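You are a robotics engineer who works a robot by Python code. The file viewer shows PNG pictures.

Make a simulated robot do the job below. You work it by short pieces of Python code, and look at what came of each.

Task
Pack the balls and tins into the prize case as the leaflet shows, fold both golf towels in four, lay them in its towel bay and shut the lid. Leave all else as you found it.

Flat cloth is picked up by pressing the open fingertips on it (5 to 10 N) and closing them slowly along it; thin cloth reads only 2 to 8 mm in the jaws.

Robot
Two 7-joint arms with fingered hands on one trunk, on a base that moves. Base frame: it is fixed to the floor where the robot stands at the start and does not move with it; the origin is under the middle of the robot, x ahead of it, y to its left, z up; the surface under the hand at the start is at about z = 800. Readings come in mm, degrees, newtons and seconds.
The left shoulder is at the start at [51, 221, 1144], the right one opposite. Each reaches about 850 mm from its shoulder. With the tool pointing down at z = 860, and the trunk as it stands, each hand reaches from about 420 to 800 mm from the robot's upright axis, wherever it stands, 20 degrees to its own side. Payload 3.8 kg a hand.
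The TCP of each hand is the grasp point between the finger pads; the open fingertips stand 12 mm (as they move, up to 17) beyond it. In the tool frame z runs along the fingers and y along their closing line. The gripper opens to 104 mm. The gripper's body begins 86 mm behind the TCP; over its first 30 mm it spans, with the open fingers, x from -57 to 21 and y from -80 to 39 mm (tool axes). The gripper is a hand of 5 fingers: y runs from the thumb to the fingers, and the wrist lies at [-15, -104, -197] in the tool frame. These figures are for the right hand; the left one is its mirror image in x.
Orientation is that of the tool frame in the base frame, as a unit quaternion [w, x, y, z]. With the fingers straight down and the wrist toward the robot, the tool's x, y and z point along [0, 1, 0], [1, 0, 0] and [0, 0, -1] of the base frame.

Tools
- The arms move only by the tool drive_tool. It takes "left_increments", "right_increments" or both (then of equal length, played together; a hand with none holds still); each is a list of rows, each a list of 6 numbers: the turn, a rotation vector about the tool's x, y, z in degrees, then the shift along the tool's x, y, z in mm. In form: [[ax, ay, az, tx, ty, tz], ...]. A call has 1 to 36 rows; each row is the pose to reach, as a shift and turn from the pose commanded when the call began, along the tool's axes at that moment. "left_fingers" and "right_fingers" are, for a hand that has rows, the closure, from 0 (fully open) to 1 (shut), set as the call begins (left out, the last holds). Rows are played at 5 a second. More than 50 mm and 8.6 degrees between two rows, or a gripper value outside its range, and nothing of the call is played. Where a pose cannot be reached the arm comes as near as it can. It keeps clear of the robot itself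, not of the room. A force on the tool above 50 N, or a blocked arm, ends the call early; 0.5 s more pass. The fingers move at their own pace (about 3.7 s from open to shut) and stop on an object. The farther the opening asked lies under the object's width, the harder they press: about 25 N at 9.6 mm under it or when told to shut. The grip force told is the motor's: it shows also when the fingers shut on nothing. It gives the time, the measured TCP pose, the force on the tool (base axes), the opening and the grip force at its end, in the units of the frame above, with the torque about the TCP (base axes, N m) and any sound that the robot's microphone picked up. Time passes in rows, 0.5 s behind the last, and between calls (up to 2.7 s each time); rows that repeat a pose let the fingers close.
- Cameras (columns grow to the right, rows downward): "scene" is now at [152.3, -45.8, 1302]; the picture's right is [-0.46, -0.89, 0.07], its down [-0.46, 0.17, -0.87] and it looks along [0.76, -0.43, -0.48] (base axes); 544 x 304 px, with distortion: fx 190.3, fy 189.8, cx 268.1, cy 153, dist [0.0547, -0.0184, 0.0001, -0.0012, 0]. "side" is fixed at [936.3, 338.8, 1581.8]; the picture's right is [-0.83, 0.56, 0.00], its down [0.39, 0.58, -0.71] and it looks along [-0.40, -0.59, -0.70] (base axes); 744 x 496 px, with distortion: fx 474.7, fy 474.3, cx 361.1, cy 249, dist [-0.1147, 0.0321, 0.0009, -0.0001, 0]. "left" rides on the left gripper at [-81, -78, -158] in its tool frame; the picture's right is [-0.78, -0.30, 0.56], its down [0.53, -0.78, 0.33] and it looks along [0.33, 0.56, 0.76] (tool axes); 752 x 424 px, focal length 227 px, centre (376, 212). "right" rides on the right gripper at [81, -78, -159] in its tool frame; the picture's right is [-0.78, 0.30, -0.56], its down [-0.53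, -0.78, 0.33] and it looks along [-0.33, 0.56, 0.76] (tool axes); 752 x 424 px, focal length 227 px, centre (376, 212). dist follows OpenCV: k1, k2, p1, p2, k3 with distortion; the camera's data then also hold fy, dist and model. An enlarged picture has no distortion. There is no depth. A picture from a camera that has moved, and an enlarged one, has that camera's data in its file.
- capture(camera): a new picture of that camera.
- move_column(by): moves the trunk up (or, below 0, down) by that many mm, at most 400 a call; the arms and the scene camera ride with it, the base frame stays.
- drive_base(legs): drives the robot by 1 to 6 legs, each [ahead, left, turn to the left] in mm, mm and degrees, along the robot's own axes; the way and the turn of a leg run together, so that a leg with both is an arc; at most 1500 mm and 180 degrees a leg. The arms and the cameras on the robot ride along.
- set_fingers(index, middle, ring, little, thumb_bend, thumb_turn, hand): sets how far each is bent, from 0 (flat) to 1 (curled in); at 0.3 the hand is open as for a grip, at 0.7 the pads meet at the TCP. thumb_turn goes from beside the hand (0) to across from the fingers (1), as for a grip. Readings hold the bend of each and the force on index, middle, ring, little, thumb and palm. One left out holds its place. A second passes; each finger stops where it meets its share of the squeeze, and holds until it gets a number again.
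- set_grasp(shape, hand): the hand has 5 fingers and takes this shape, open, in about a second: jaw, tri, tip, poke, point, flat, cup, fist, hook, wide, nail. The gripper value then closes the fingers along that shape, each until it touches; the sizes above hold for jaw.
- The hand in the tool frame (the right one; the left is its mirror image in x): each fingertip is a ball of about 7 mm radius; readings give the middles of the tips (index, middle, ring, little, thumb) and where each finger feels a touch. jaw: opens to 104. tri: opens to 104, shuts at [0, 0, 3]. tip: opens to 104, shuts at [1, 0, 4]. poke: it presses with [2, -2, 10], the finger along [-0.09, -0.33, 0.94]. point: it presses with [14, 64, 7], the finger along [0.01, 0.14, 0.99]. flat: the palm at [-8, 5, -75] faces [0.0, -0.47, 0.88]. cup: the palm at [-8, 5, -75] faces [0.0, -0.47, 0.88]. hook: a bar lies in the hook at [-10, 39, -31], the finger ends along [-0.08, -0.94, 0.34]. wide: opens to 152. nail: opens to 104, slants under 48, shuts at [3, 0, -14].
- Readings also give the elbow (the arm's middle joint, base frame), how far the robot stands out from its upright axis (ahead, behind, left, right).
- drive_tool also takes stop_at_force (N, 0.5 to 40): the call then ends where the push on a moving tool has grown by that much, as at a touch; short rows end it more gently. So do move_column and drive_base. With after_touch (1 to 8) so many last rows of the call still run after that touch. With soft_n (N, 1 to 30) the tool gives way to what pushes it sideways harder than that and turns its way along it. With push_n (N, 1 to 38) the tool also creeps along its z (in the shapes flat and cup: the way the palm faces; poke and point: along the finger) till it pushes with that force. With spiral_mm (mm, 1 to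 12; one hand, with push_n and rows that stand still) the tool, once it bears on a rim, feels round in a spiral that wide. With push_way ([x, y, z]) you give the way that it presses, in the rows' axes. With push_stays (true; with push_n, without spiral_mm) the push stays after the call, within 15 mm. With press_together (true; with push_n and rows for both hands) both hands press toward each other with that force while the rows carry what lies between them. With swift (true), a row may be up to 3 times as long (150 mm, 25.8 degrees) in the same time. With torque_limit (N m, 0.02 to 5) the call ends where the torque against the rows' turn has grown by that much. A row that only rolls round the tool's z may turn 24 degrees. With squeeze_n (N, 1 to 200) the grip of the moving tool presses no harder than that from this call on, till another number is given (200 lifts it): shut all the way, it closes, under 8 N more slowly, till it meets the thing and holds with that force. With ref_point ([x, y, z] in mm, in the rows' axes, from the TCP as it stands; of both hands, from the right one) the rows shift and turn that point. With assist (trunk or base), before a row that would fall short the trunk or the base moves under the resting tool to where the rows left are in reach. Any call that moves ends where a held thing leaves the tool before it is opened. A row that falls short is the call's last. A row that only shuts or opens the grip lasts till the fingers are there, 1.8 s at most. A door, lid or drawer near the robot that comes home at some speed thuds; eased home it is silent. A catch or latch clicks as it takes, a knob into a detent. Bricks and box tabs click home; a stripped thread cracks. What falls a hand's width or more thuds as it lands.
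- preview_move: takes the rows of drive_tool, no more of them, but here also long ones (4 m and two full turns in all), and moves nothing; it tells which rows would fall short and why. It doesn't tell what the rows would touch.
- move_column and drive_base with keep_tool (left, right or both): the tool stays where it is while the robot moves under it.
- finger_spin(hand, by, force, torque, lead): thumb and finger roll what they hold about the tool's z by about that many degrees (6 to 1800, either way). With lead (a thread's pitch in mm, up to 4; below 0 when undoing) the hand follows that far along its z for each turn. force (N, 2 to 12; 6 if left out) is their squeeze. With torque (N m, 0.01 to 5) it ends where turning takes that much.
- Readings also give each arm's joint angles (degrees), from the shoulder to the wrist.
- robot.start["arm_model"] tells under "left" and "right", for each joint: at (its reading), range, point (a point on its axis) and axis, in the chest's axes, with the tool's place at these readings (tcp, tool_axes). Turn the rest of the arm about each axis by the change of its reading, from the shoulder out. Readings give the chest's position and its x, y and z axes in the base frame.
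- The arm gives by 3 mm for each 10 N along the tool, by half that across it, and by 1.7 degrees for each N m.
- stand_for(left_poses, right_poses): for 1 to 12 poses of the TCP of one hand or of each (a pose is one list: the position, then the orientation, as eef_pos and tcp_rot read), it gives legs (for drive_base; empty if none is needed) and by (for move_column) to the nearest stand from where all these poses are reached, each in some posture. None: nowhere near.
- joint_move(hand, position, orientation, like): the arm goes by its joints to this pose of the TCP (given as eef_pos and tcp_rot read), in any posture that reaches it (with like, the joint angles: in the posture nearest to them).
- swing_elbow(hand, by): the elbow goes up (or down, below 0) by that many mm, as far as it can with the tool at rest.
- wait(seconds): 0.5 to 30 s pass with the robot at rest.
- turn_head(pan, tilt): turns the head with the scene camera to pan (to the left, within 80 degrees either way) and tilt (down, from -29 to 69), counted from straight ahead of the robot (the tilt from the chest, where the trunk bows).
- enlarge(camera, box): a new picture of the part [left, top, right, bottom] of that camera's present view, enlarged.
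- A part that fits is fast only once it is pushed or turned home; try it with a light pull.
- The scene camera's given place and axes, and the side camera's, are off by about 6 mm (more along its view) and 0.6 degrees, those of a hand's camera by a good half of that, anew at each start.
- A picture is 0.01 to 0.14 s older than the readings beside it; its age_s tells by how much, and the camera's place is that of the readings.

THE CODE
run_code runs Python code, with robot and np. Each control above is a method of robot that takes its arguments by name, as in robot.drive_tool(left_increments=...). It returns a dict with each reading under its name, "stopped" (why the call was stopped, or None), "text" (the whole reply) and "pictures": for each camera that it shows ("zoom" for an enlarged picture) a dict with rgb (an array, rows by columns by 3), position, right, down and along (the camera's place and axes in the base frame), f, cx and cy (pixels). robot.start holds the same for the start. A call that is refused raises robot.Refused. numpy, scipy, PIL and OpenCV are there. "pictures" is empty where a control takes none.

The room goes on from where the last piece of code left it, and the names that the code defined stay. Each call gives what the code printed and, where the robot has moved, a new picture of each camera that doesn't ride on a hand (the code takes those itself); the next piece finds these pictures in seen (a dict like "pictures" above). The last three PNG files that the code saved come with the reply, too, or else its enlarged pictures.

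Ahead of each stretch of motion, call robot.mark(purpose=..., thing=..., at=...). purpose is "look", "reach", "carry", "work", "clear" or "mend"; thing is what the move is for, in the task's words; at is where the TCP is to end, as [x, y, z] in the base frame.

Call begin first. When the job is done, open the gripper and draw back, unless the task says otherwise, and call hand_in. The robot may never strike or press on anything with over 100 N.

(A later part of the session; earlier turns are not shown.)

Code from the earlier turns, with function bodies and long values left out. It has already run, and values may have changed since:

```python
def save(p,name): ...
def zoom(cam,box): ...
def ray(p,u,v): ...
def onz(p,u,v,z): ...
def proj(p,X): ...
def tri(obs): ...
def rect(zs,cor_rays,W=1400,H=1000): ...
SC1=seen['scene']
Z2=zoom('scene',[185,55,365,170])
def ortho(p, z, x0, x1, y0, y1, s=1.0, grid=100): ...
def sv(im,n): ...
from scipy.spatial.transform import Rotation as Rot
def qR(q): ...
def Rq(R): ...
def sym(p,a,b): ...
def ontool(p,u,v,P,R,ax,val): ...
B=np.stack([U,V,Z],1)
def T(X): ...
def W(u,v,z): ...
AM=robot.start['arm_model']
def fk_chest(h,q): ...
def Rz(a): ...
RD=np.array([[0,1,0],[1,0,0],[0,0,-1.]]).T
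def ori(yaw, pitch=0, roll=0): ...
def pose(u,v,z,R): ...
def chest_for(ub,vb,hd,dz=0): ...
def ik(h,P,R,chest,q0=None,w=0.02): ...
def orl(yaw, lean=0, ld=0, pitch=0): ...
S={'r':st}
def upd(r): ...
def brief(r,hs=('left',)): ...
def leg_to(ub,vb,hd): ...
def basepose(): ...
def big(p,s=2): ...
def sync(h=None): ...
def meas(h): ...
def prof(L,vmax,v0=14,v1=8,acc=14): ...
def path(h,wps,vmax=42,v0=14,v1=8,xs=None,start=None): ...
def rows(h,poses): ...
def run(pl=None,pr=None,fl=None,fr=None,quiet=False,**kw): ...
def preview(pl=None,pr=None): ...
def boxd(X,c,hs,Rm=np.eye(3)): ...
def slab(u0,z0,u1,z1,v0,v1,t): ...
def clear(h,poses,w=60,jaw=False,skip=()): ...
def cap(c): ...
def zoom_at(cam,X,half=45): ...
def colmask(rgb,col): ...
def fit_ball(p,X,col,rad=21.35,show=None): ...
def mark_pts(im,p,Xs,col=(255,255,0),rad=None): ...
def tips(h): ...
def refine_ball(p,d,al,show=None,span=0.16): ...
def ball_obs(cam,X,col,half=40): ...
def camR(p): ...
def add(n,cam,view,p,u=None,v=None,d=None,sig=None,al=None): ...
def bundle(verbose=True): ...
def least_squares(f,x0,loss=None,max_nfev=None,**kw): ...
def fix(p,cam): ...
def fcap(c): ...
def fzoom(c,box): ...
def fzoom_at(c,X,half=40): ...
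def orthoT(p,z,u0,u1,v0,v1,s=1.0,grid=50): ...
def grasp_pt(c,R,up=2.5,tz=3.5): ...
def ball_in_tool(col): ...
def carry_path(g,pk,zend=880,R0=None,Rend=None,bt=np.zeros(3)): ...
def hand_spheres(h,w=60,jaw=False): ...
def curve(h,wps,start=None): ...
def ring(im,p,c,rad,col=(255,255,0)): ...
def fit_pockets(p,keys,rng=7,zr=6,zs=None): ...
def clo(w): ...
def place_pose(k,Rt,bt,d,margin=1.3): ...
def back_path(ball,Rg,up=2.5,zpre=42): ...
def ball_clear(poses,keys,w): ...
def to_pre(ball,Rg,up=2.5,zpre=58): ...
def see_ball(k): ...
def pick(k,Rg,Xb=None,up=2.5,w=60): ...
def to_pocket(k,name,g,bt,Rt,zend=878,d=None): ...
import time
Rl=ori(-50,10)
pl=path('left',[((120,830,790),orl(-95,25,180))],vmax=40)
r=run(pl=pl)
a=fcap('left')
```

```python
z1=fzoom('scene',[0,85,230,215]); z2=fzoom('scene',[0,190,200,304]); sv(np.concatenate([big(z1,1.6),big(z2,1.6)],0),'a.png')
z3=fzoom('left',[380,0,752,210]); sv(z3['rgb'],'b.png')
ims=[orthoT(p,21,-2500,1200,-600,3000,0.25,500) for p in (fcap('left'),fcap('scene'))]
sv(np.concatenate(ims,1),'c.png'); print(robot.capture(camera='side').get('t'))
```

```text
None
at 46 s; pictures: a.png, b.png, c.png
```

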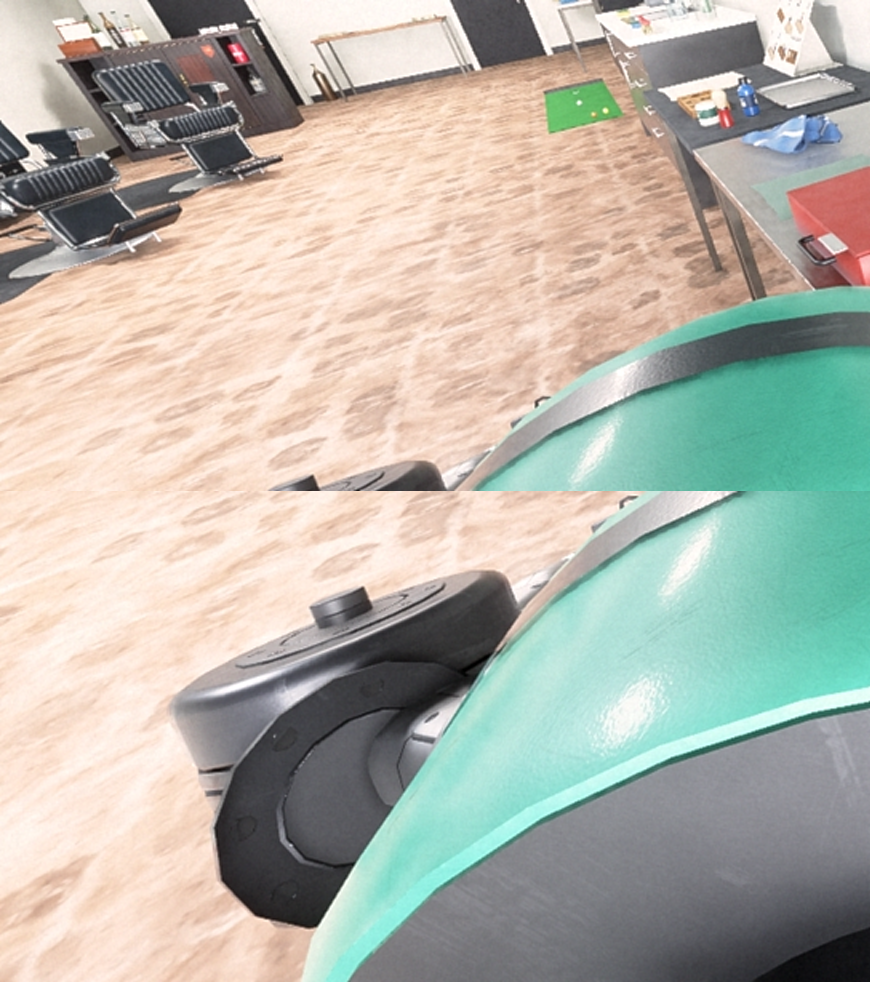

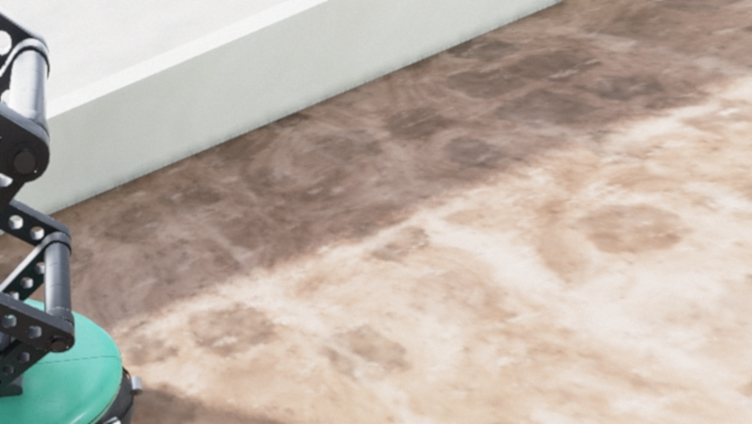

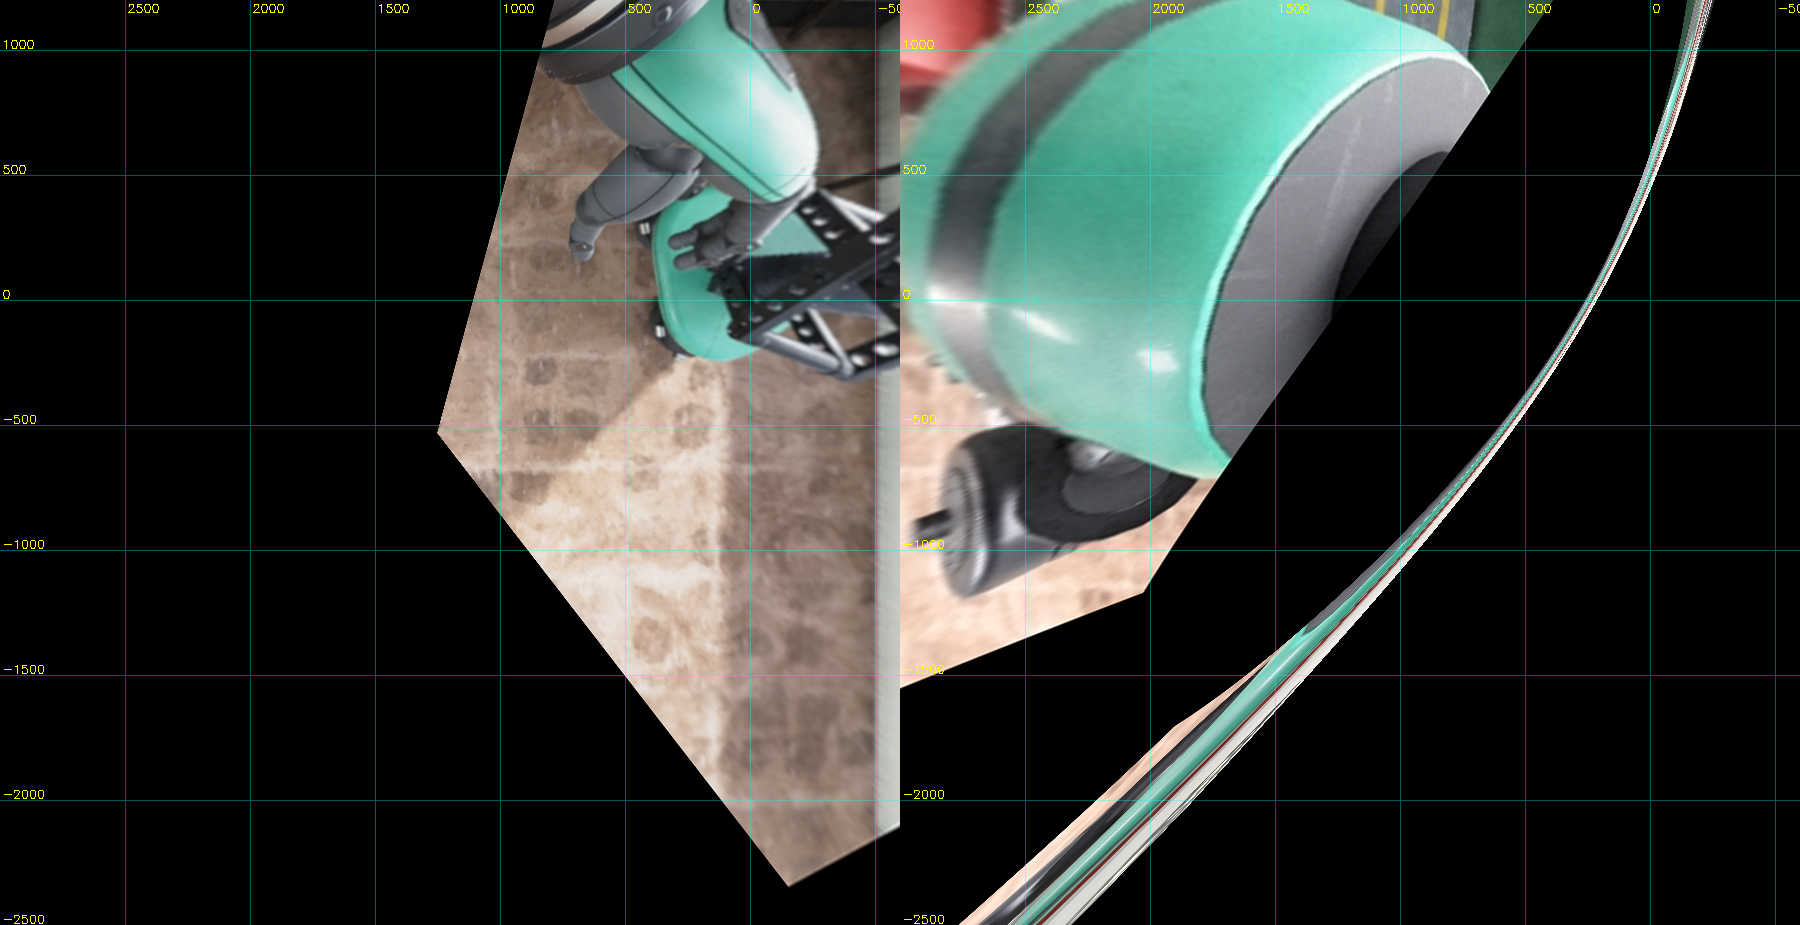

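```python
rg=np.array(AM['left']['range'])
def swd(q4):
    q=np.array(AM['left']['at']); q[3]=q4; pts=fk_chest('left',q)[2]; return np.linalg.norm(pts[5]-pts[1])
print([(a,round(swd(a),1)) for a in (2,6,10,15,20,30)])
x_,y_,h_=S['r']['robot x, y, heading']; Rb=Rz(h_)
def rob(x,y,z): return np.array([x_,y_,0])+Rb@np.array([x,y,z])
def aligned(P,sh,yaw):
    R0=Rb@Rz(yaw)@RD; w=np.array([-15,104,197.]); w/=np.linalg.norm(w); d=(P-sh)/np.linalg.norm(P-sh)
    a=np.cross(R0@w,d); return Rot.from_rotvec(a/np.linalg.norm(a)*np.arccos(R0@w@d)).as_matrix()@R0
sync()
for x in (50,200,350):
    for zf in (25,60,85):
        P=rob(x,340,zf); R_=aligned(P,rob(min(x,200),221,920),-30)
        t=robot.preview_move(left_increments=rows('left',[(P,R_)]))['text'].split('\n')[0]; print(x,zf,t[:330])
```

```text
[(2, np.float64(620.9)), (6, np.float64(622.2)), (10, np.float64(622.8)), (15, np.float64(622.4)), (20, np.float64(620.8)), (30, np.float64(614.2))]
50 25 left hand would fall short: row 1 (row 1: the arm is stretched; short by 378.0 mm and 27.0 degrees; no clear posture reaches the last pose from here; with assist the robot looks for a place from which the rows are in reach)
50 60 left hand would fall short: row 1 (row 1: the arm is stretched; short by 330.0 mm and 25.0 degrees; no clear posture reaches the last pose from here; with assist the robot looks for a place from which the rows are in reach)
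50 85 left hand would fall short: row 1 (row 1: the arm is stretched; short by 297.0 mm and 23.0 degrees; no clear posture reaches the last pose from here; with assist the robot looks for a place from which the rows are in reach)
200 25 left hand would fall short: row 1 (row 1: the arm is stretched; short by 388.0 mm and 26.0 degrees; no clear posture reaches the last pose from here; with assist the robot looks for a place from which the rows are in reach)
200 60 left hand would fall short: row 1 (row 1: the arm is stretched; short by 342.0 mm and 24.0 degrees; no clear posture reaches the last pose from here; with assist the robot looks for a place from which the rows are in reach)
200 85 left hand would fall short: row 1 (row 1: the arm is stretched; short by 309.0 mm and 22.0 degrees; the last pose is in reach with the trunk moved by -200.0 mm; with assist the robot looks for a place from which the rows are in reach)
350 25 left hand would fall short: row 1 (row 1: the arm is stretched; short by 428.0 mm and 27.0 degrees; no clear posture reaches the last pose from here; with assist the robot looks for a place from which the rows are in reach)
350 60 left hand would fall short: row 1 (row 1: the arm is stretched; short by 383.0 mm and 25.0 degrees; no clear posture reaches the last pose from here; with assist the robot looks for a place from which the rows are in reach)
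350 85 left hand would fall short: row 1 (row 1: the arm is stretched; short by 351.0 mm and 23.0 degrees; no clear posture reaches the last pose from here; with assist the robot looks for a place from which the rows are in reach)
at 46 s; pictures: scene, side
```

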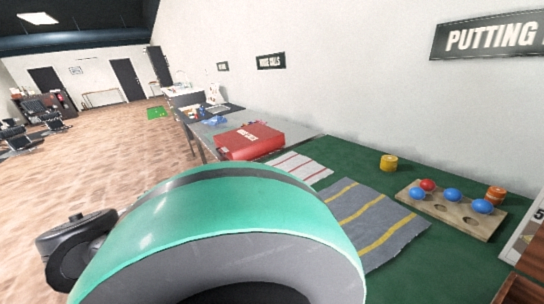

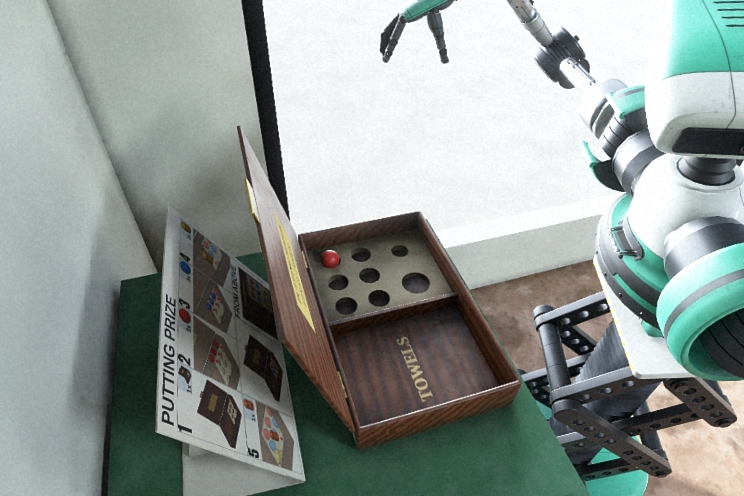

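```python
robot.mark(purpose='mend',thing='red ball',at=list(W(-900,300,785)))
r=upd(robot.turn_head(pan=0,tilt=22))
l1=leg_to(-200,450,-20.7); 
S0_=S['r']; r=upd(robot.drive_base(legs=[l1,[0,0,160]])); brief(r); print(basepose()); sync()
a=fcap('scene'); sv(big(a),'a.png'); save(fcap('left'),'b.png'); save(fcap('right'),'c.png')
```

```text
t 56.9 stopped None base [-50.4, 485.6, 120.5] chest [-59.0, 495.3, 1147.7]
left uvz [-408.9  -89.1  784.7] F [0. 0. 0.] w 58.9 gf 0.0 ff [0.0, 0.0, 0.0, 0.0, 0.0, 0.0] q [-67.2, 23.6, 68.3, 74.6, 86.9, -114.7, -139.3]
(np.float64(-196.4329614842879), np.float64(446.94698974544207), np.float64(138.3))
at 57 s; pictures: scene, side, a.png, b.png, c.png
```

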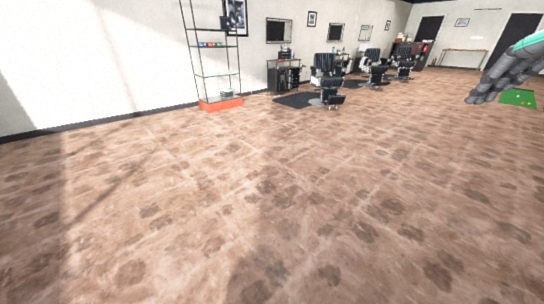

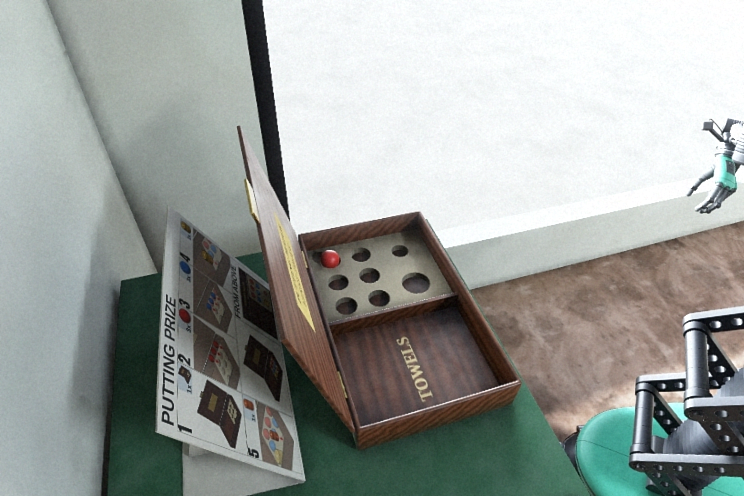

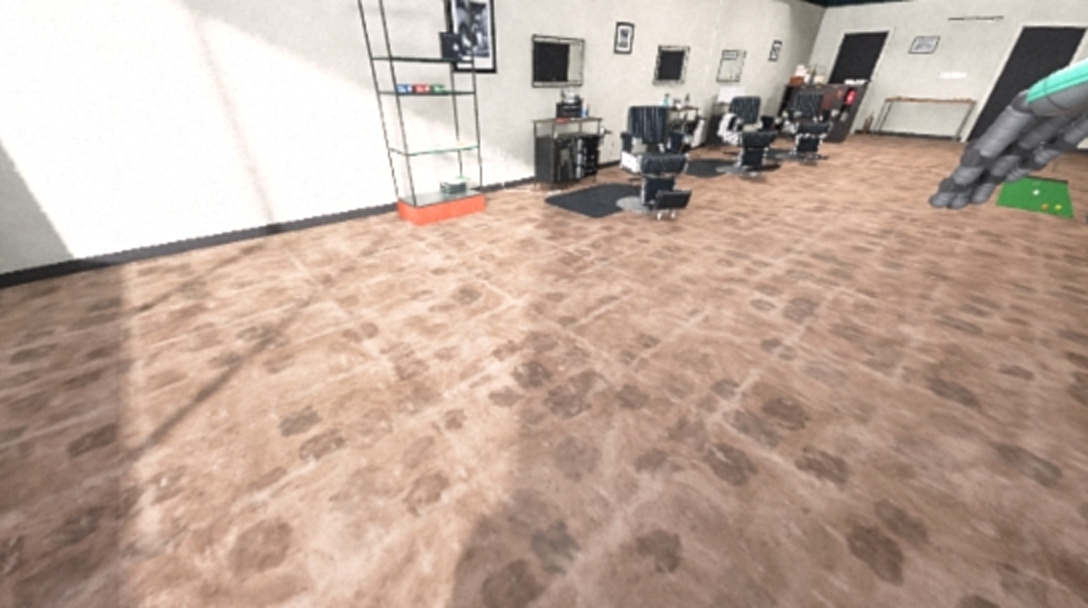

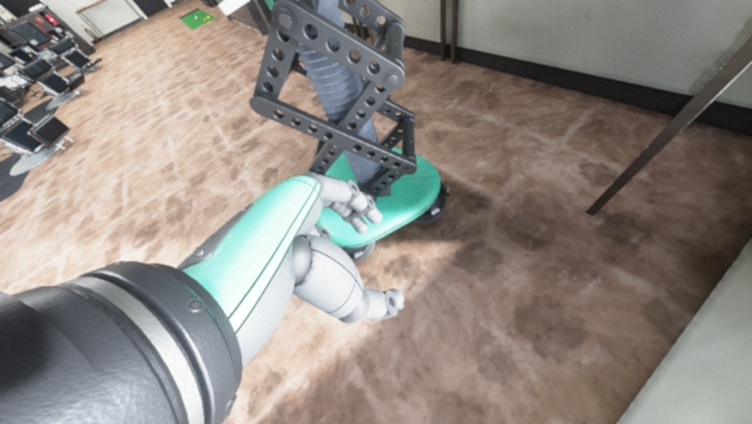

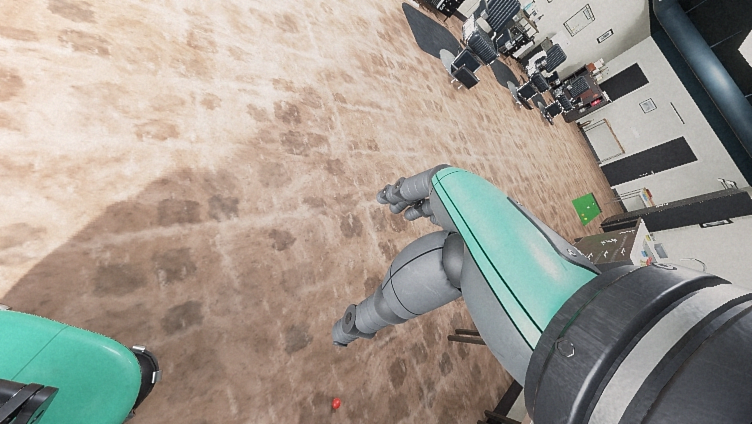

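```python
a=fcap('right'); Xf=onz(a,336,404,21.4); print(T(Xf))
z=fzoom('right',[290,372,382,424]); save(z,'a.png')
_,d,n=fit_ball(z,Xf,'r'); Xf=z['position']+d*(21.4-z['position'][2])/d[2]; print(T(Xf),n)
print('legs',T(onz(a,449,337,0)),T(onz(a,455,331,0)))
b=fcap('left'); print('leg right', T(onz(b,590,213,0)))
sv(orthoT(a,21,-1200,800,300,2300,0.45,250),'b.png')
```

```text
[ 352.6 1365.2   21.4]
[ 350.8 1367.8   21.4] 225
legs [ 459.4 2337.8    0. ] [ 452.5 2425.8    0. ]
leg right [ 406.3 -188.4    0. ]
at 57 s; pictures: a.png, b.png
```

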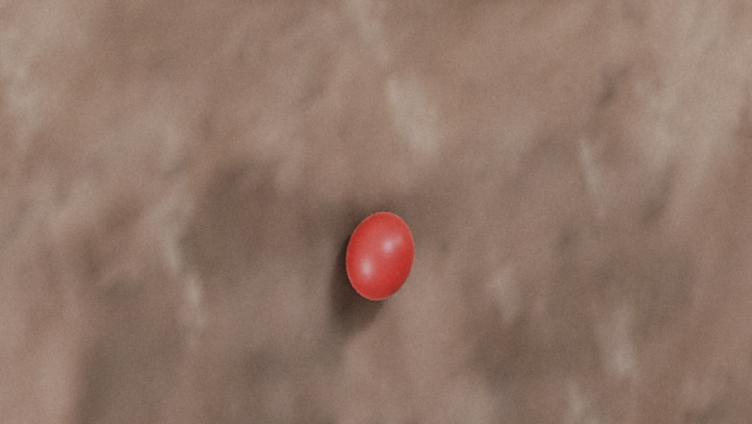

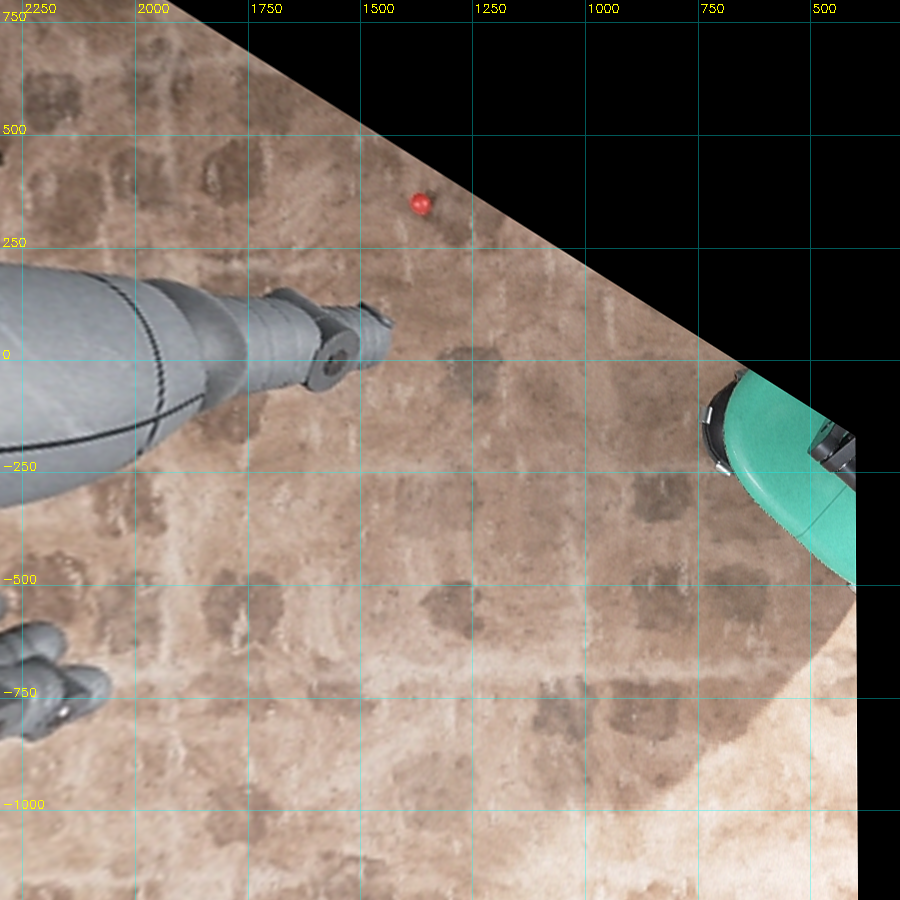

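```python
XF=Xf.copy()
def robframe():
    x,y,h=S['r']['robot x, y, heading']; return np.array([x,y,0.]),Rz(h)
def rob(x,y,z):
    o,Rb=robframe(); return o+Rb@np.array([x,y,z],float)
def unrob(P):
    o,Rb=robframe(); return Rb.T@(np.array(P)-o)
def chest_now(): return np.array(S['r']['chest position'],float),np.array(S['r']['chest axes']).T
Rb=robframe()[1]
P=rob(480,330,980); R_=Rb@Rz(-10)@RD
q,e,m,el=ik('left',P,R_,chest_now()); print(q,e,m)
robot.mark(purpose='mend',thing='red ball',at=list(XF))
r=upd(robot.joint_move(hand='left',position=list(P),orientation=list(Rq(R_)),like=list(q))); brief(r)
r=upd(robot.move_column(by=-223)); brief(r,('left','right')); sync()
C,CA=chest_now(); print('travel',r['trunk travel left (down, up)'],'pitch',np.degrees(np.arcsin(-CA[2,0])),'chest',unrob(C),'R shoulder',unrob(C+CA@np.array([39.7,-221,0.2])),r['stands out'])
print(unrob(r['left_eef_pos']),unrob(r['right_eef_pos']))
```

```text
[ 57.7  88.  -42.6 121.2  77.2 -62.5  25.7] 0.01545787075172055 22.838170677697903
t 61.8 stopped None base [-50.4, 485.6, 120.4] chest [-59.0, 495.6, 1147.0]
left uvz [-774.4  520.5  980. ] F [-0.1 -0.3 -0.3] w 58.9 gf 0.0 ff [0.0, 0.0, 0.0, 0.1, 0.0, 0.1] q [54.1, 88.2, -38.9, 121.3, 77.3, -62.4, 25.8]
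t 65.2 stopped None base [-50.3, 485.5, 120.4] chest [-112.3, 586.5, 890.2]
left uvz [-774.1  518.6  761.8] F [ 0.7  0.1 -0.1] w 58.9 gf 0.3 ff [0.0, 0.0, 0.1, 0.1, 0.0, 0.0] q [75.1, 122.8, -34.7, 138.1, 103.0, -46.8, 20.9]
right uvz [-291.6 1033.9  979.8] F [ 0.4  0.  -0.2] w 103.8 gf 0.1 ff [0.0, 0.0, 0.1, 0.0, 0.0, 0.0] q [123.3, 78.5, -31.2, 109.4, 92.2, -115.6, 28.4]
   right hand out of reach, approached as far as the arm can : row 1
travel [0.0, 456.0] pitch 30.783801386048246 chest [118.5   2.4 890.2] R shoulder [ 152.5 -218.7  870.1] [550.0, 350.0, 550.0, 570.0]
[478.5 331.7 761.8] [ 462.4 -374.1  979.8]
at 65 s; pictures: scene, side
```

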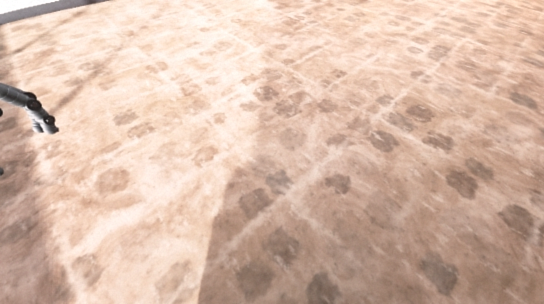

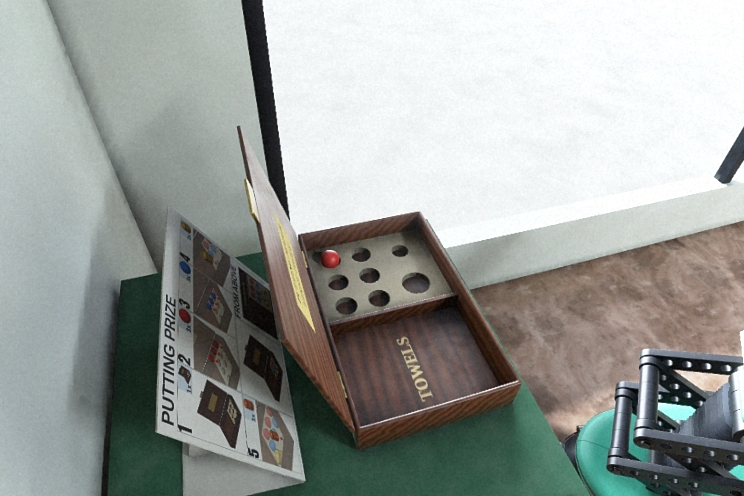

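```python
fZ2=fix(Z2,'scene'); fSC1=fix(SC1,'scene')
print('next table corner',T(onz(fZ2,82,110,800)),T(onz(fZ2,0,53,800)),'leg',T(onz(fSC1,189,126,0)),'case handle',T(onz(fZ2,47,64,830)))
C,CA=chest_now(); SH=C+CA@np.array([39.7,-221,0.2]); Rb=robframe()[1]
def hang(P,yaw,SH,tilt=0):
    R0=Rb@Rz(yaw)@RD; w=np.array([15,104,200.5]); w/=np.linalg.norm(w); d=(P-SH)/np.linalg.norm(P-SH)
    a=np.cross(R0@w,d); return Rot.from_rotvec(a/np.linalg.norm(a)*np.arccos(R0@w@d)).as_matrix()@R0@Rot.from_euler('x',-tilt,degrees=True).as_matrix()
for yaw in (-90,-45,0,45,90):
  for zf in (110,32):
    P=rob(152,-325,zf); R_=hang(P,yaw,SH)
    q,e,m,el=ik('right',P,R_,(C,CA),q0=np.array([-20,8,0,50,0,-20,0.])); print(yaw,zf,q,round(e,1),round(m),unrob(B@el),'cam',unrob(P+R_@np.array([81,-78,-159])))
    t=robot.preview_move(right_increments=rows('right',[(P,R_)]))['text'].split('\n')[0]; print('     ',t[:260])
```

```text
next table corner [ 431.8 1194.6  800. ] [ 412.  1734.7  800. ] leg [ 472.  2359.8    0. ] case handle [ 455.6 1446.1  830. ]
-90 110 [ -6.5  11.6  -2.5  69.4 -14.7 -38.6 110. ] 0.0 35 [   2.6 -276.   624.2] cam [ 244.7 -304.2  280. ]
      right hand would fall short: row 1 (row 1: joint 4 at its end (1 is at the shoulder); short by 740.0 mm and 74.0 degrees; another posture of the arm reaches the last pose; with assist the robot looks for a place from which the rows are in reach)
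-90 32 [ 21.    2.6  25.1  20.1 -50.5 -13.6 114.4] 0.3 18 [ 129.7 -244.5  578.5] cam [ 244.7 -306.3  202.2]
      right hand would fall short: row 1 (row 1: joint 4 at its end (1 is at the shoulder); short by 809.0 mm and 75.0 degrees; another posture of the arm reaches the last pose; with assist the robot looks for a place from which the rows are in reach)
-45 110 [ -5.   21.3 -16.   69.4 -18.8 -34.3  86.3] 0.0 44 [  14.6 -316.9  630.2] cam [ 221. -240.  271.]
      right hand would fall short: row 1 (row 1: joint 4 at its end (1 is at the shoulder); short by 729.0 mm and 42.0 degrees; another posture of the arm reaches the last pose; with assist the robot looks for a place from which the rows are in reach)
-45 32 [ 19.9   8.   -4.1  20.1 -58.4 -11.7 108.2] 0.3 18 [ 126.9 -257.3  580.2] cam [ 220.9 -241.9  194.1]
      right hand would fall short: row 1 (row 1: joint 4 at its end (1 is at the shoulder); short by 798.0 mm and 43.0 degrees; another posture of the arm reaches the last pose; with assist the robot looks for a place from which the rows are in reach)
0 110 [ -3.1  26.4 -23.8  69.4 -18.8 -27.9  51.1] 0.0 49 [  26.  -337.7  633.4] cam [ 157.7 -209.7  266.8]
      right hand would fall short: row 1 (row 1: joint 4 at its end (1 is at the shoulder); short by 719.0 mm and 23.0 degrees; another posture of the arm reaches the last pose; with assist the robot looks for a place from which the rows are in reach)
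0 32 [ 20.3   4.8  13.9  19.8  57.5   1.9 -69.9] 0.1 18 [ 128.  -250.4  579.2] cam [ 157.4 -211.7  190.3]
      right hand would fall short: row 1 (row 1: joint 4 at its end (1 is at the shoulder); short by 787.0 mm and 23.0 degrees; another posture of the arm reaches the last pose; with assist the robot looks for a place from which the rows are in reach)
45 110 [ -0.1  31.4 -32.6  69.4  -9.  -22.9   6.3] 0.0 54 [  41.6 -357.1  636.1] cam [  89.8 -233.4  270.2]
      right hand would fall short: row 1 (row 1: joint 4 at its end (1 is at the shoulder); short by 707.0 mm and 41.0 degrees; another posture of the arm reaches the last pose; with assist the robot looks for a place from which the rows are in reach)
45 32 [ 21.1  12.2 -26.6  20.   37.2   1.3 -54.2] 0.2 18 [ 130.3 -267.7  581.5] cam [  89.6 -235.6  193.4]
      right hand would fall short: row 1 (row 1: joint 4 at its end (1 is at the shoulder); short by 775.0 mm and 42.0 degrees; another posture of the arm reaches the last pose; with assist the robot looks for a place from which the rows are in reach)
90 110 [  8.5  39.1 -51.3  69.4   4.6 -22.3 -35. ] 0.0 62 [  78.2 -385.1  639.9] cam [  59.5 -299.3  279.4]
      right hand would fall short: row 1 (row 1: joint 4 at its end (1 is at the shoulder); short by 693.0 mm and 72.0 degrees; no clear posture reaches the last pose from here; it does with the base 71.0 mm ahead and 71.0 to the left; it does with the tool turned b
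90 32 [ 26.   16.9 -63.5  20.  -45.2   1.4  18.2] 0.2 18 [ 141.9 -278.2  582.8] cam [  59.5 -301.4  201.7]
      right hand would fall short: row 1 (row 1: joint 4 at its end (1 is at the shoulder); short by 762.0 mm and 73.0 degrees; another posture of the arm reaches the last pose; with assist the robot looks for a place from which the rows are in reach)
at 65 s; pictures: scene, side
```

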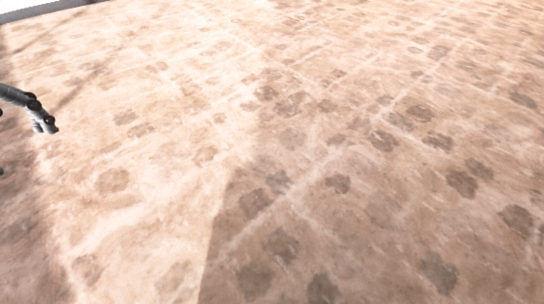

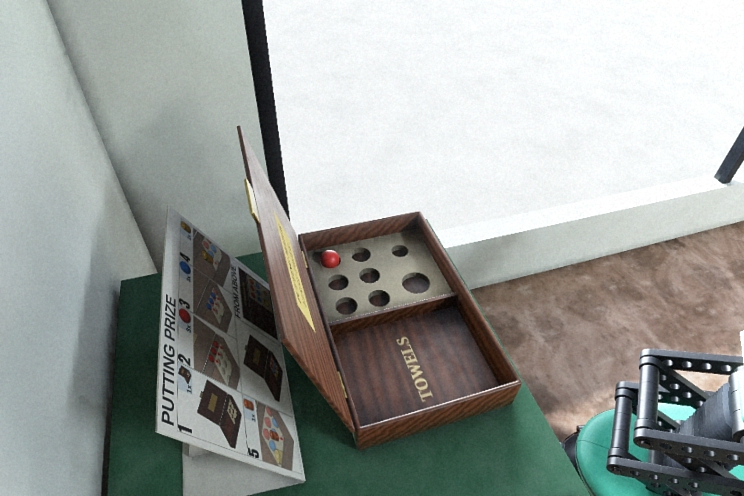

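```python
P=rob(152,-335,150); R_=Rb@Rz(-90)@RD@Rot.from_euler('x',17,degrees=True).as_matrix(); print(Rb.T@R_)
q,e,m,el=ik('right',P,R_,(C,CA),q0=np.array([-6,12,0,70,-15,-38,110.])); print(q,e,m,unrob(B@el))
robot.mark(purpose='mend',thing='red ball',at=list(XF))
r=upd(robot.joint_move(hand='right',position=list(P),orientation=list(Rq(R_)),like=list(q))); brief(r,('right',)); sync()
r=upd(robot.set_grasp(shape='tri',hand='right'))
r=upd(robot.set_fingers(index=0.33,middle=0.33,thumb_bend=0.64,hand='right')); brief(r,('right',)); print(r['right_fingertips'],r['right_bend'],unrob(r['right_elbow']),r['stands out'])
save(fcap('right'),'a.png')
for y in (-325,-315,-305):
    Pb=rob(152,y,21.4); Pt=Pb-R_@np.array([0,20,3.]); q,e,m,el=ik('right',Pt,R_,chest_now(),q0=np.array(r['right_joint angles'])); print(y,unrob(Pt),q,e)
    preview(pr=path('right',[(tuple(T(Pt)),R_)],vmax=20))
```

```text
[[ 1.   0.  -0. ]
 [ 0.  -1.   0.3]
 [ 0.  -0.3 -1. ]]
[-15.4  10.9   0.8  82.2 -18.6 -39.7 111.9] 0.014223679902391907 33.9047010377552 [ -33.8 -274.3  650. ]
t 71.0 stopped None base [-50.4, 485.6, 120.4] chest [-112.6, 587.3, 889.8]
right uvz [-86.  797.3 150. ] F [ 0.5  0.1 -0.5] w 103.8 gf 0.1 ff [0.1, 0.1, 0.0, 0.0, 0.0, 0.0] q [-15.6, 13.2, -1.6, 82.5, -18.4, -40.4, 114.9]
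t 72.8 stopped None base [-50.4, 485.6, 120.4] chest [-112.6, 587.3, 889.8]
right uvz [-86.1 797.5 150.1] F [ 0.4 -0.1 -0.4] w 57.4 gf 0.1 ff [0.0, 0.1, 0.1, 0.1, 0.1, 0.0] q [-15.6, 13.2, -1.6, 82.5, -18.3, -40.4, 114.9]
   left_mean force : [-0.06, -0.06, 0.11]
   right_mean force : [0.51, -0.11, -0.49]
[[6.3, 55.4, 3.4], [-11.3, 55.7, 4.5], [-25.1, -7.6, -53.9], [-36.1, -8.4, -61.1], [6.2, -16.7, 2.8]] [0.33, 0.33, 0.94, 0.96, 0.51, 0.98] [ -32.6 -284.   652. ] [550.0, 350.0, 550.0, 420.0]
-325 [ 152.  -306.8   30.1] [ 19.9   2.1  12.5  18.4 -75.7 -15.6 152.9] 0.7529660778408495
right hand would fall short: row 4, 5, 6, 7 (row 4: the arm would meet the robot's body; short by 18.0 mm and 0.0 degrees; no clear posture reaches the last pose from here; with assist the robot looks for a place from which the rows are in reach)
right fingertips at the last pose, as now bent (base frame): [[179.0, 804.0, 10.0], [187.0, 789.0, 10.0], [158.0, 756.0, 84.0], [163.0, 746.0, 91.0], [119.0, 769.0, 32.0]]
-315 [ 152.  -296.8   30.1] [ 19.2   1.3  11.1  19.7 -74.2 -16.8 152.5] 0.5880584583620524
right hand would fall short: row 4, 5, 6, 7 (row 4: the arm would meet the robot's body; short by 22.0 mm and 0.0 degrees; no clear posture reaches the last pose from here; with assist the robot looks for a place from which the rows are in reach)
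right fingertips at the last pose, as now bent (base frame): [[170.0, 799.0, 10.0], [178.0, 784.0, 10.0], [149.0, 751.0, 84.0], [155.0, 741.0, 91.0], [111.0, 764.0, 32.0]]
-305 [ 152.  -286.8   30.1] [ 18.6   0.6   9.2  20.6 -72.8 -18.  152.7] 0.49931062911554475
right hand would fall short: row 3, 4, 5, 6, 7 (row 3: the arm would meet the robot's body; short by 5.0 mm and 0.0 degrees; no clear posture reaches the last pose from here; with assist the robot looks for a place from which the rows are in reach)
right fingertips at the last pose, as now bent (base frame): [[161.0, 794.0, 10.0], [170.0, 779.0, 10.0], [140.0, 746.0, 84.0], [146.0, 736.0, 91.0], [102.0, 759.0, 32.0]]
at 73 s; pictures: scene, side, a.png
```

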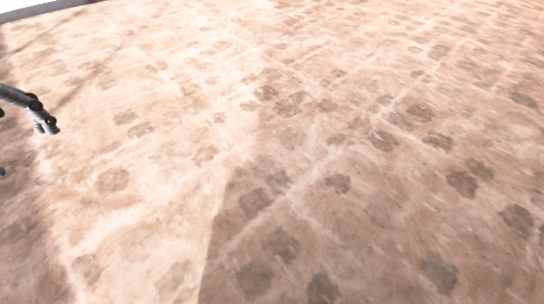

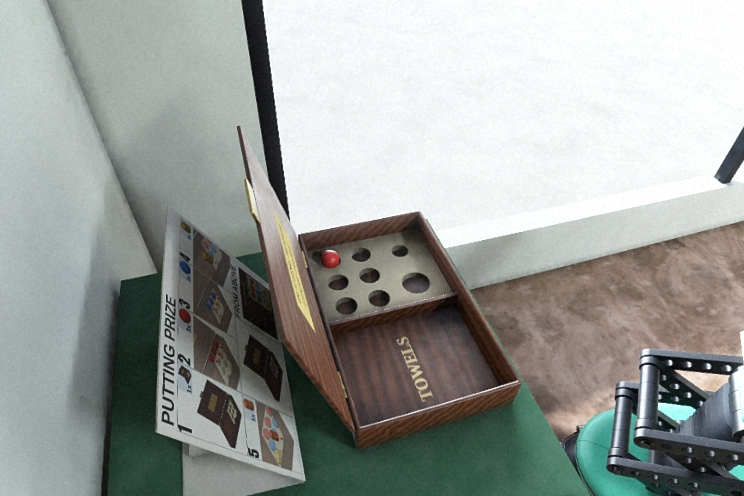

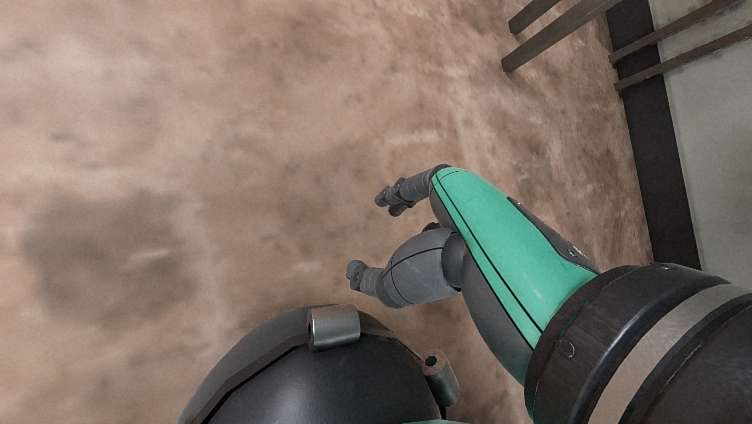

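```python
import re
def prev_txt(h,poses):
    return robot.preview_move(**{h+'_increments':rows(h,poses)})['text']
t0=time.time()
for yaw,tilt in [(-90,17),(-90,24),(-45,22),(0,26),(45,28),(90,28)]:
    R_=Rb@Rz(yaw)@RD@Rot.from_euler('x',tilt,degrees=True).as_matrix(); out=[]
    for x,y in [(152,-345),(152,-360),(100,-335),(60,-315),(210,-340),(260,-310)]:
        Pt=rob(x,y,21.4)-R_@np.array([0,20,3.]); up=Pt+np.array([0,0,110])
        t=prev_txt('right',path('right',[(tuple(T(up)),R_),(tuple(T(Pt)),R_)],vmax=40)).split('\n')[0]
        q,e,m,el=ik('right',Pt,R_,chest_now(),q0=np.array(S['r']['right_joint angles']))
        mm=re.search(r'row \d+: ([^;]*); short by ([\d.]+)',t)
        out.append((x,y,round(e,1),'OK' if 'every row' in t else (mm.group(1)[:22],mm.group(2),'other' if 'another posture' in t else '') if mm else t[:60]))
    print(yaw,tilt,out)
print(time.time()-t0)
```

```text
-90 17 [(152, -345, np.float64(1.7), ('the arm would meet the', '7.0', '')), (152, -360, np.float64(3.1), ('the arm is stretched', '4.0', '')), (100, -335, np.float64(4.5), ('the arm would meet the', '24.0', '')), (60, -315, np.float64(10.7), ('the arm would meet the', '22.0', '')), (210, -340, np.float64(2.1), 'OK'), (260, -310, np.float64(5.0), ('the arm is stretched', '5.0', ''))]
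-90 24 [(152, -345, np.float64(0.3), 'OK'), (152, -360, np.float64(1.7), 'OK'), (100, -335, np.float64(1.4), ('the arm would meet the', '7.0', '')), (60, -315, np.float64(6.8), ('the arm would meet the', '17.0', '')), (210, -340, np.float64(0.5), 'OK'), (260, -310, np.float64(1.6), 'OK')]
-45 22 [(152, -345, np.float64(6.4), ('the arm is stretched', '7.0', '')), (152, -360, np.float64(6.4), ('the arm is stretched', '7.0', '')), (100, -335, np.float64(7.4), ('the arm would meet the', '12.0', '')), (60, -315, np.float64(11.3), ('the arm would meet the', '3.0', '')), (210, -340, np.float64(2.0), ('the arm is stretched', '4.0', '')), (260, -310, np.float64(1.4), 'OK')]
0 26 [(152, -345, np.float64(7.1), ('the arm is stretched', '8.0', '')), (152, -360, np.float64(10.4), ('the arm is stretched', '11.0', '')), (100, -335, np.float64(9.0), ('the arm is stretched', '10.0', '')), (60, -315, np.float64(11.2), ('the arm is stretched', '12.0', '')), (210, -340, np.float64(6.4), ('the arm is stretched', '7.0', '')), (260, -310, np.float64(5.3), ('the arm is stretched', '6.0', ''))]
45 28 [(152, -345, np.float64(7.5), ('the arm is stretched', '8.0', '')), (152, -360, np.float64(10.9), ('the arm is stretched', '12.0', '')), (100, -335, np.float64(7.5), ('the arm is stretched', '8.0', '')), (60, -315, np.float64(8.2), ('the arm would meet the', '1.0', '')), (210, -340, np.float64(8.7), ('the arm is stretched', '9.0', '')), (260, -310, np.float64(9.0), ('the arm is stretched', '10.0', ''))]
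90 28 [(152, -345, np.float64(6.4), ('the arm is stretched', '7.0', '')), (152, -360, np.float64(9.8), ('the arm is stretched', '11.0', '')), (100, -335, np.float64(5.3), ('the arm would meet the', '0.0', '')), (60, -315, np.float64(5.1), ('the arm would meet the', '3.0', '')), (210, -340, np.float64(9.0), ('the arm is stretched', '10.0', '')), (260, -310, np.float64(10.7), ('joint 3 at its end (1 ', '12.0', ''))]
15.65635371208191
at 73 s; pictures: scene, side
```

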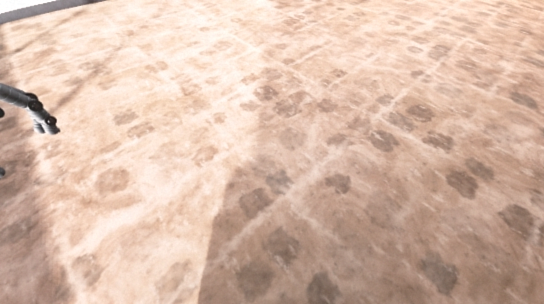

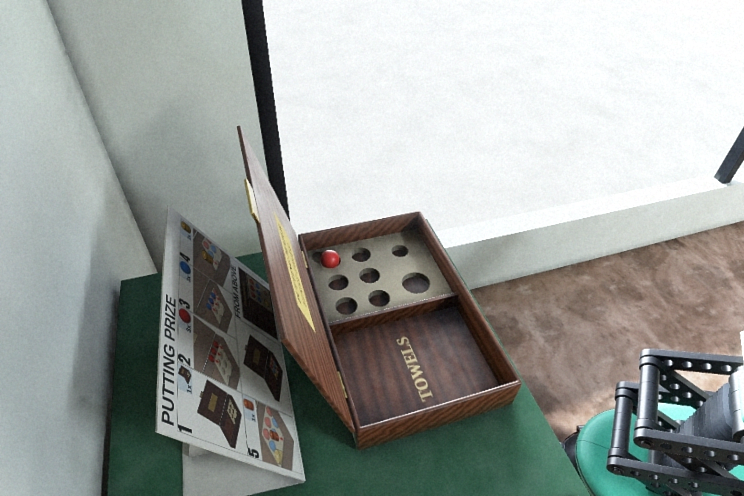

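```python
robot.mark(purpose='mend',thing='red ball',at=list(XF))
r=upd(robot.drive_base(legs=[leg_to(-110,1163,90)])); brief(r,('right',)); print(basepose(),r['right_fingertips'],r['right_bend']); sync()
def see_floor_ball(X):
    z=fzoom_at('right',X,50); im=z['rgb'].copy()
    _,d,n=fit_ball(z,X,'r'); d,al,n=refine_ball(z,d,np.arcsin(21.4/np.linalg.norm(X-z['position'])),im)
    Xs=z['position']+d*21.45/np.sin(al); Xz=z['position']+d*(21.4-z['position'][2])/d[2]
    print('by size',T(Xs),'on floor',T(Xz),n,'robot frame',unrob(Xs)); return Xs,Xz,im
a=fcap('right'); im=a['rgb'].copy(); mark_pts(im,a,[XF],rad=21.4); sv(im,'a.png')
```

```text
t 78.1 stopped None base [250.3, 1142.1, 71.6] chest [287.6, 1253.2, 889.9]
right uvz [ 228.1 1311.6  150. ] F [ 0.2 -0.5 -0.9] w 57.0 gf 0.1 ff [0.0, 0.0, 0.0, 0.0, 0.0, 0.0] q [-15.5, 13.2, -1.6, 82.4, -18.3, -40.4, 114.9]
   cut short : leg 1
(np.float64(-110.8166207950056), np.float64(1163.9425142830619), np.float64(89.39999999999999)) [[6.3, 55.4, 3.4], [-11.3, 55.7, 4.5], [-25.1, -7.6, -53.9], [-36.1, -8.4, -61.1], [6.2, -16.7, 2.8]] [0.33, 0.33, 0.94, 0.96, 0.47, 0.98]
at 78 s; pictures: scene, side, a.png
```

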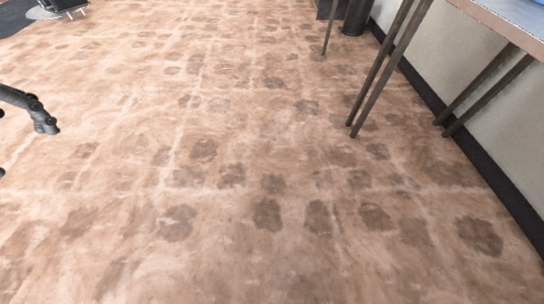

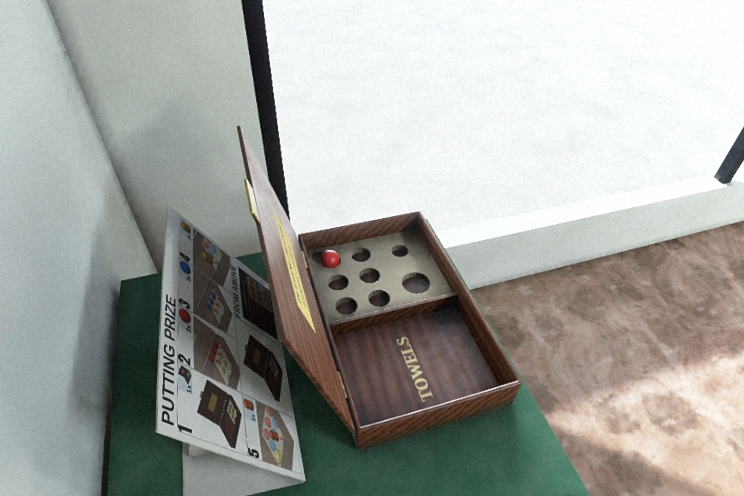

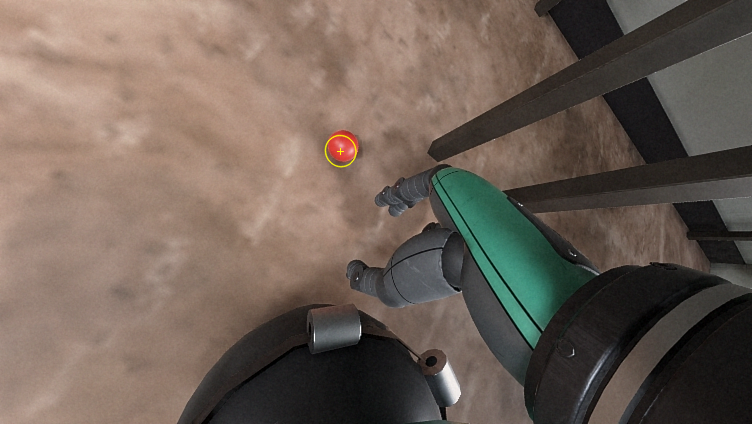

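```python
print([l for l in S['r']['text'].split('\n') if 'short' in l or 'heard' in l])
Xs,Xz,im=see_floor_ball(XF); XF=Xz; a=fcap('right'); print('legs',T(onz(a,434,156,0)))
b=T(XF); 
r=upd(robot.drive_base(legs=[leg_to(b[0]-338,b[1]-205,90)])); brief(r,('right',)); sync(); print(basepose(),unrob(XF))
Rb=robframe()[1]; RF=Rb@Rz(-72)@RD@Rot.from_euler('x',21,degrees=True).as_matrix()
Pt=XF-RF@np.array([0,17,3.]); print(unrob(Pt),ik('right',Pt,RF,chest_now(),q0=np.array(r['right_joint angles']))[:2])
pr=path('right',[(tuple(T(Pt+np.array([0,0,60]))),RF)],vmax=14); print(len(pr)); preview(pr=pr)
r=run(pr=pr,fr=0.93,squeeze_n=12); print(r['right_fingertips'])
```

```text
['cut short: leg 1']
by size [ 358.7 1368.3   23. ] on floor [ 359.6 1368.1   21.4] 120 robot frame [ 209.2 -467.4   23. ]
legs [ 470.4 1217.     0. ]
t 79.7 stopped None base [376.0, 1100.2, 72.0] chest [412.6, 1212.9, 889.7]
right uvz [ 358.5 1313.8  149.5] F [ 0.3 -0.4 -0.8] w 57.0 gf 0.0 ff [0.0, 0.1, 0.0, 0.0, 0.0, 0.1] q [-15.5, 13.2, -1.6, 82.4, -18.3, -40.4, 114.9]
(np.float64(21.674677150635272), np.float64(1162.4741925610288), np.float64(89.8)) [ 206.8 -337.2   21.4]
[ 202.3 -323.1   30.3] (array([ 25.9,   3.7,  27.7,  15.6, -74.4,  -6. , 119.1]), np.float64(1.1238206290766728))
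8
every row is in reach
right fingertips at the last pose, as now bent (base frame): [[796.0, 1199.0, 67.0], [796.0, 1182.0, 67.0], [759.0, 1168.0, 144.0], [759.0, 1157.0, 151.0], [729.0, 1199.0, 94.0]]
t 81.8 stopped None base [376.1, 1100.2, 72.0] chest [412.4, 1213.0, 889.7]
right uvz [ 346.2 1363.6   90.7] F [ 0.1 -0.6 -0.4] w 7.8 gf 0.1 ff [0.1, 0.0, 0.0, 0.0, 0.0, 0.1] q [1.1, 16.6, -10.6, 61.4, -15.0, -29.5, 103.1]
   right joints allow a turn about the tool's z of : [80.0, -70.0]
[[8.8, 10.4, 3.0], [-8.8, 9.5, 2.9], [-25.8, -7.7, -56.6], [-36.1, -7.7, -63.1], [-0.2, -5.3, 1.7]]
at 82 s; pictures: scene, side, 239_zoom.png
```

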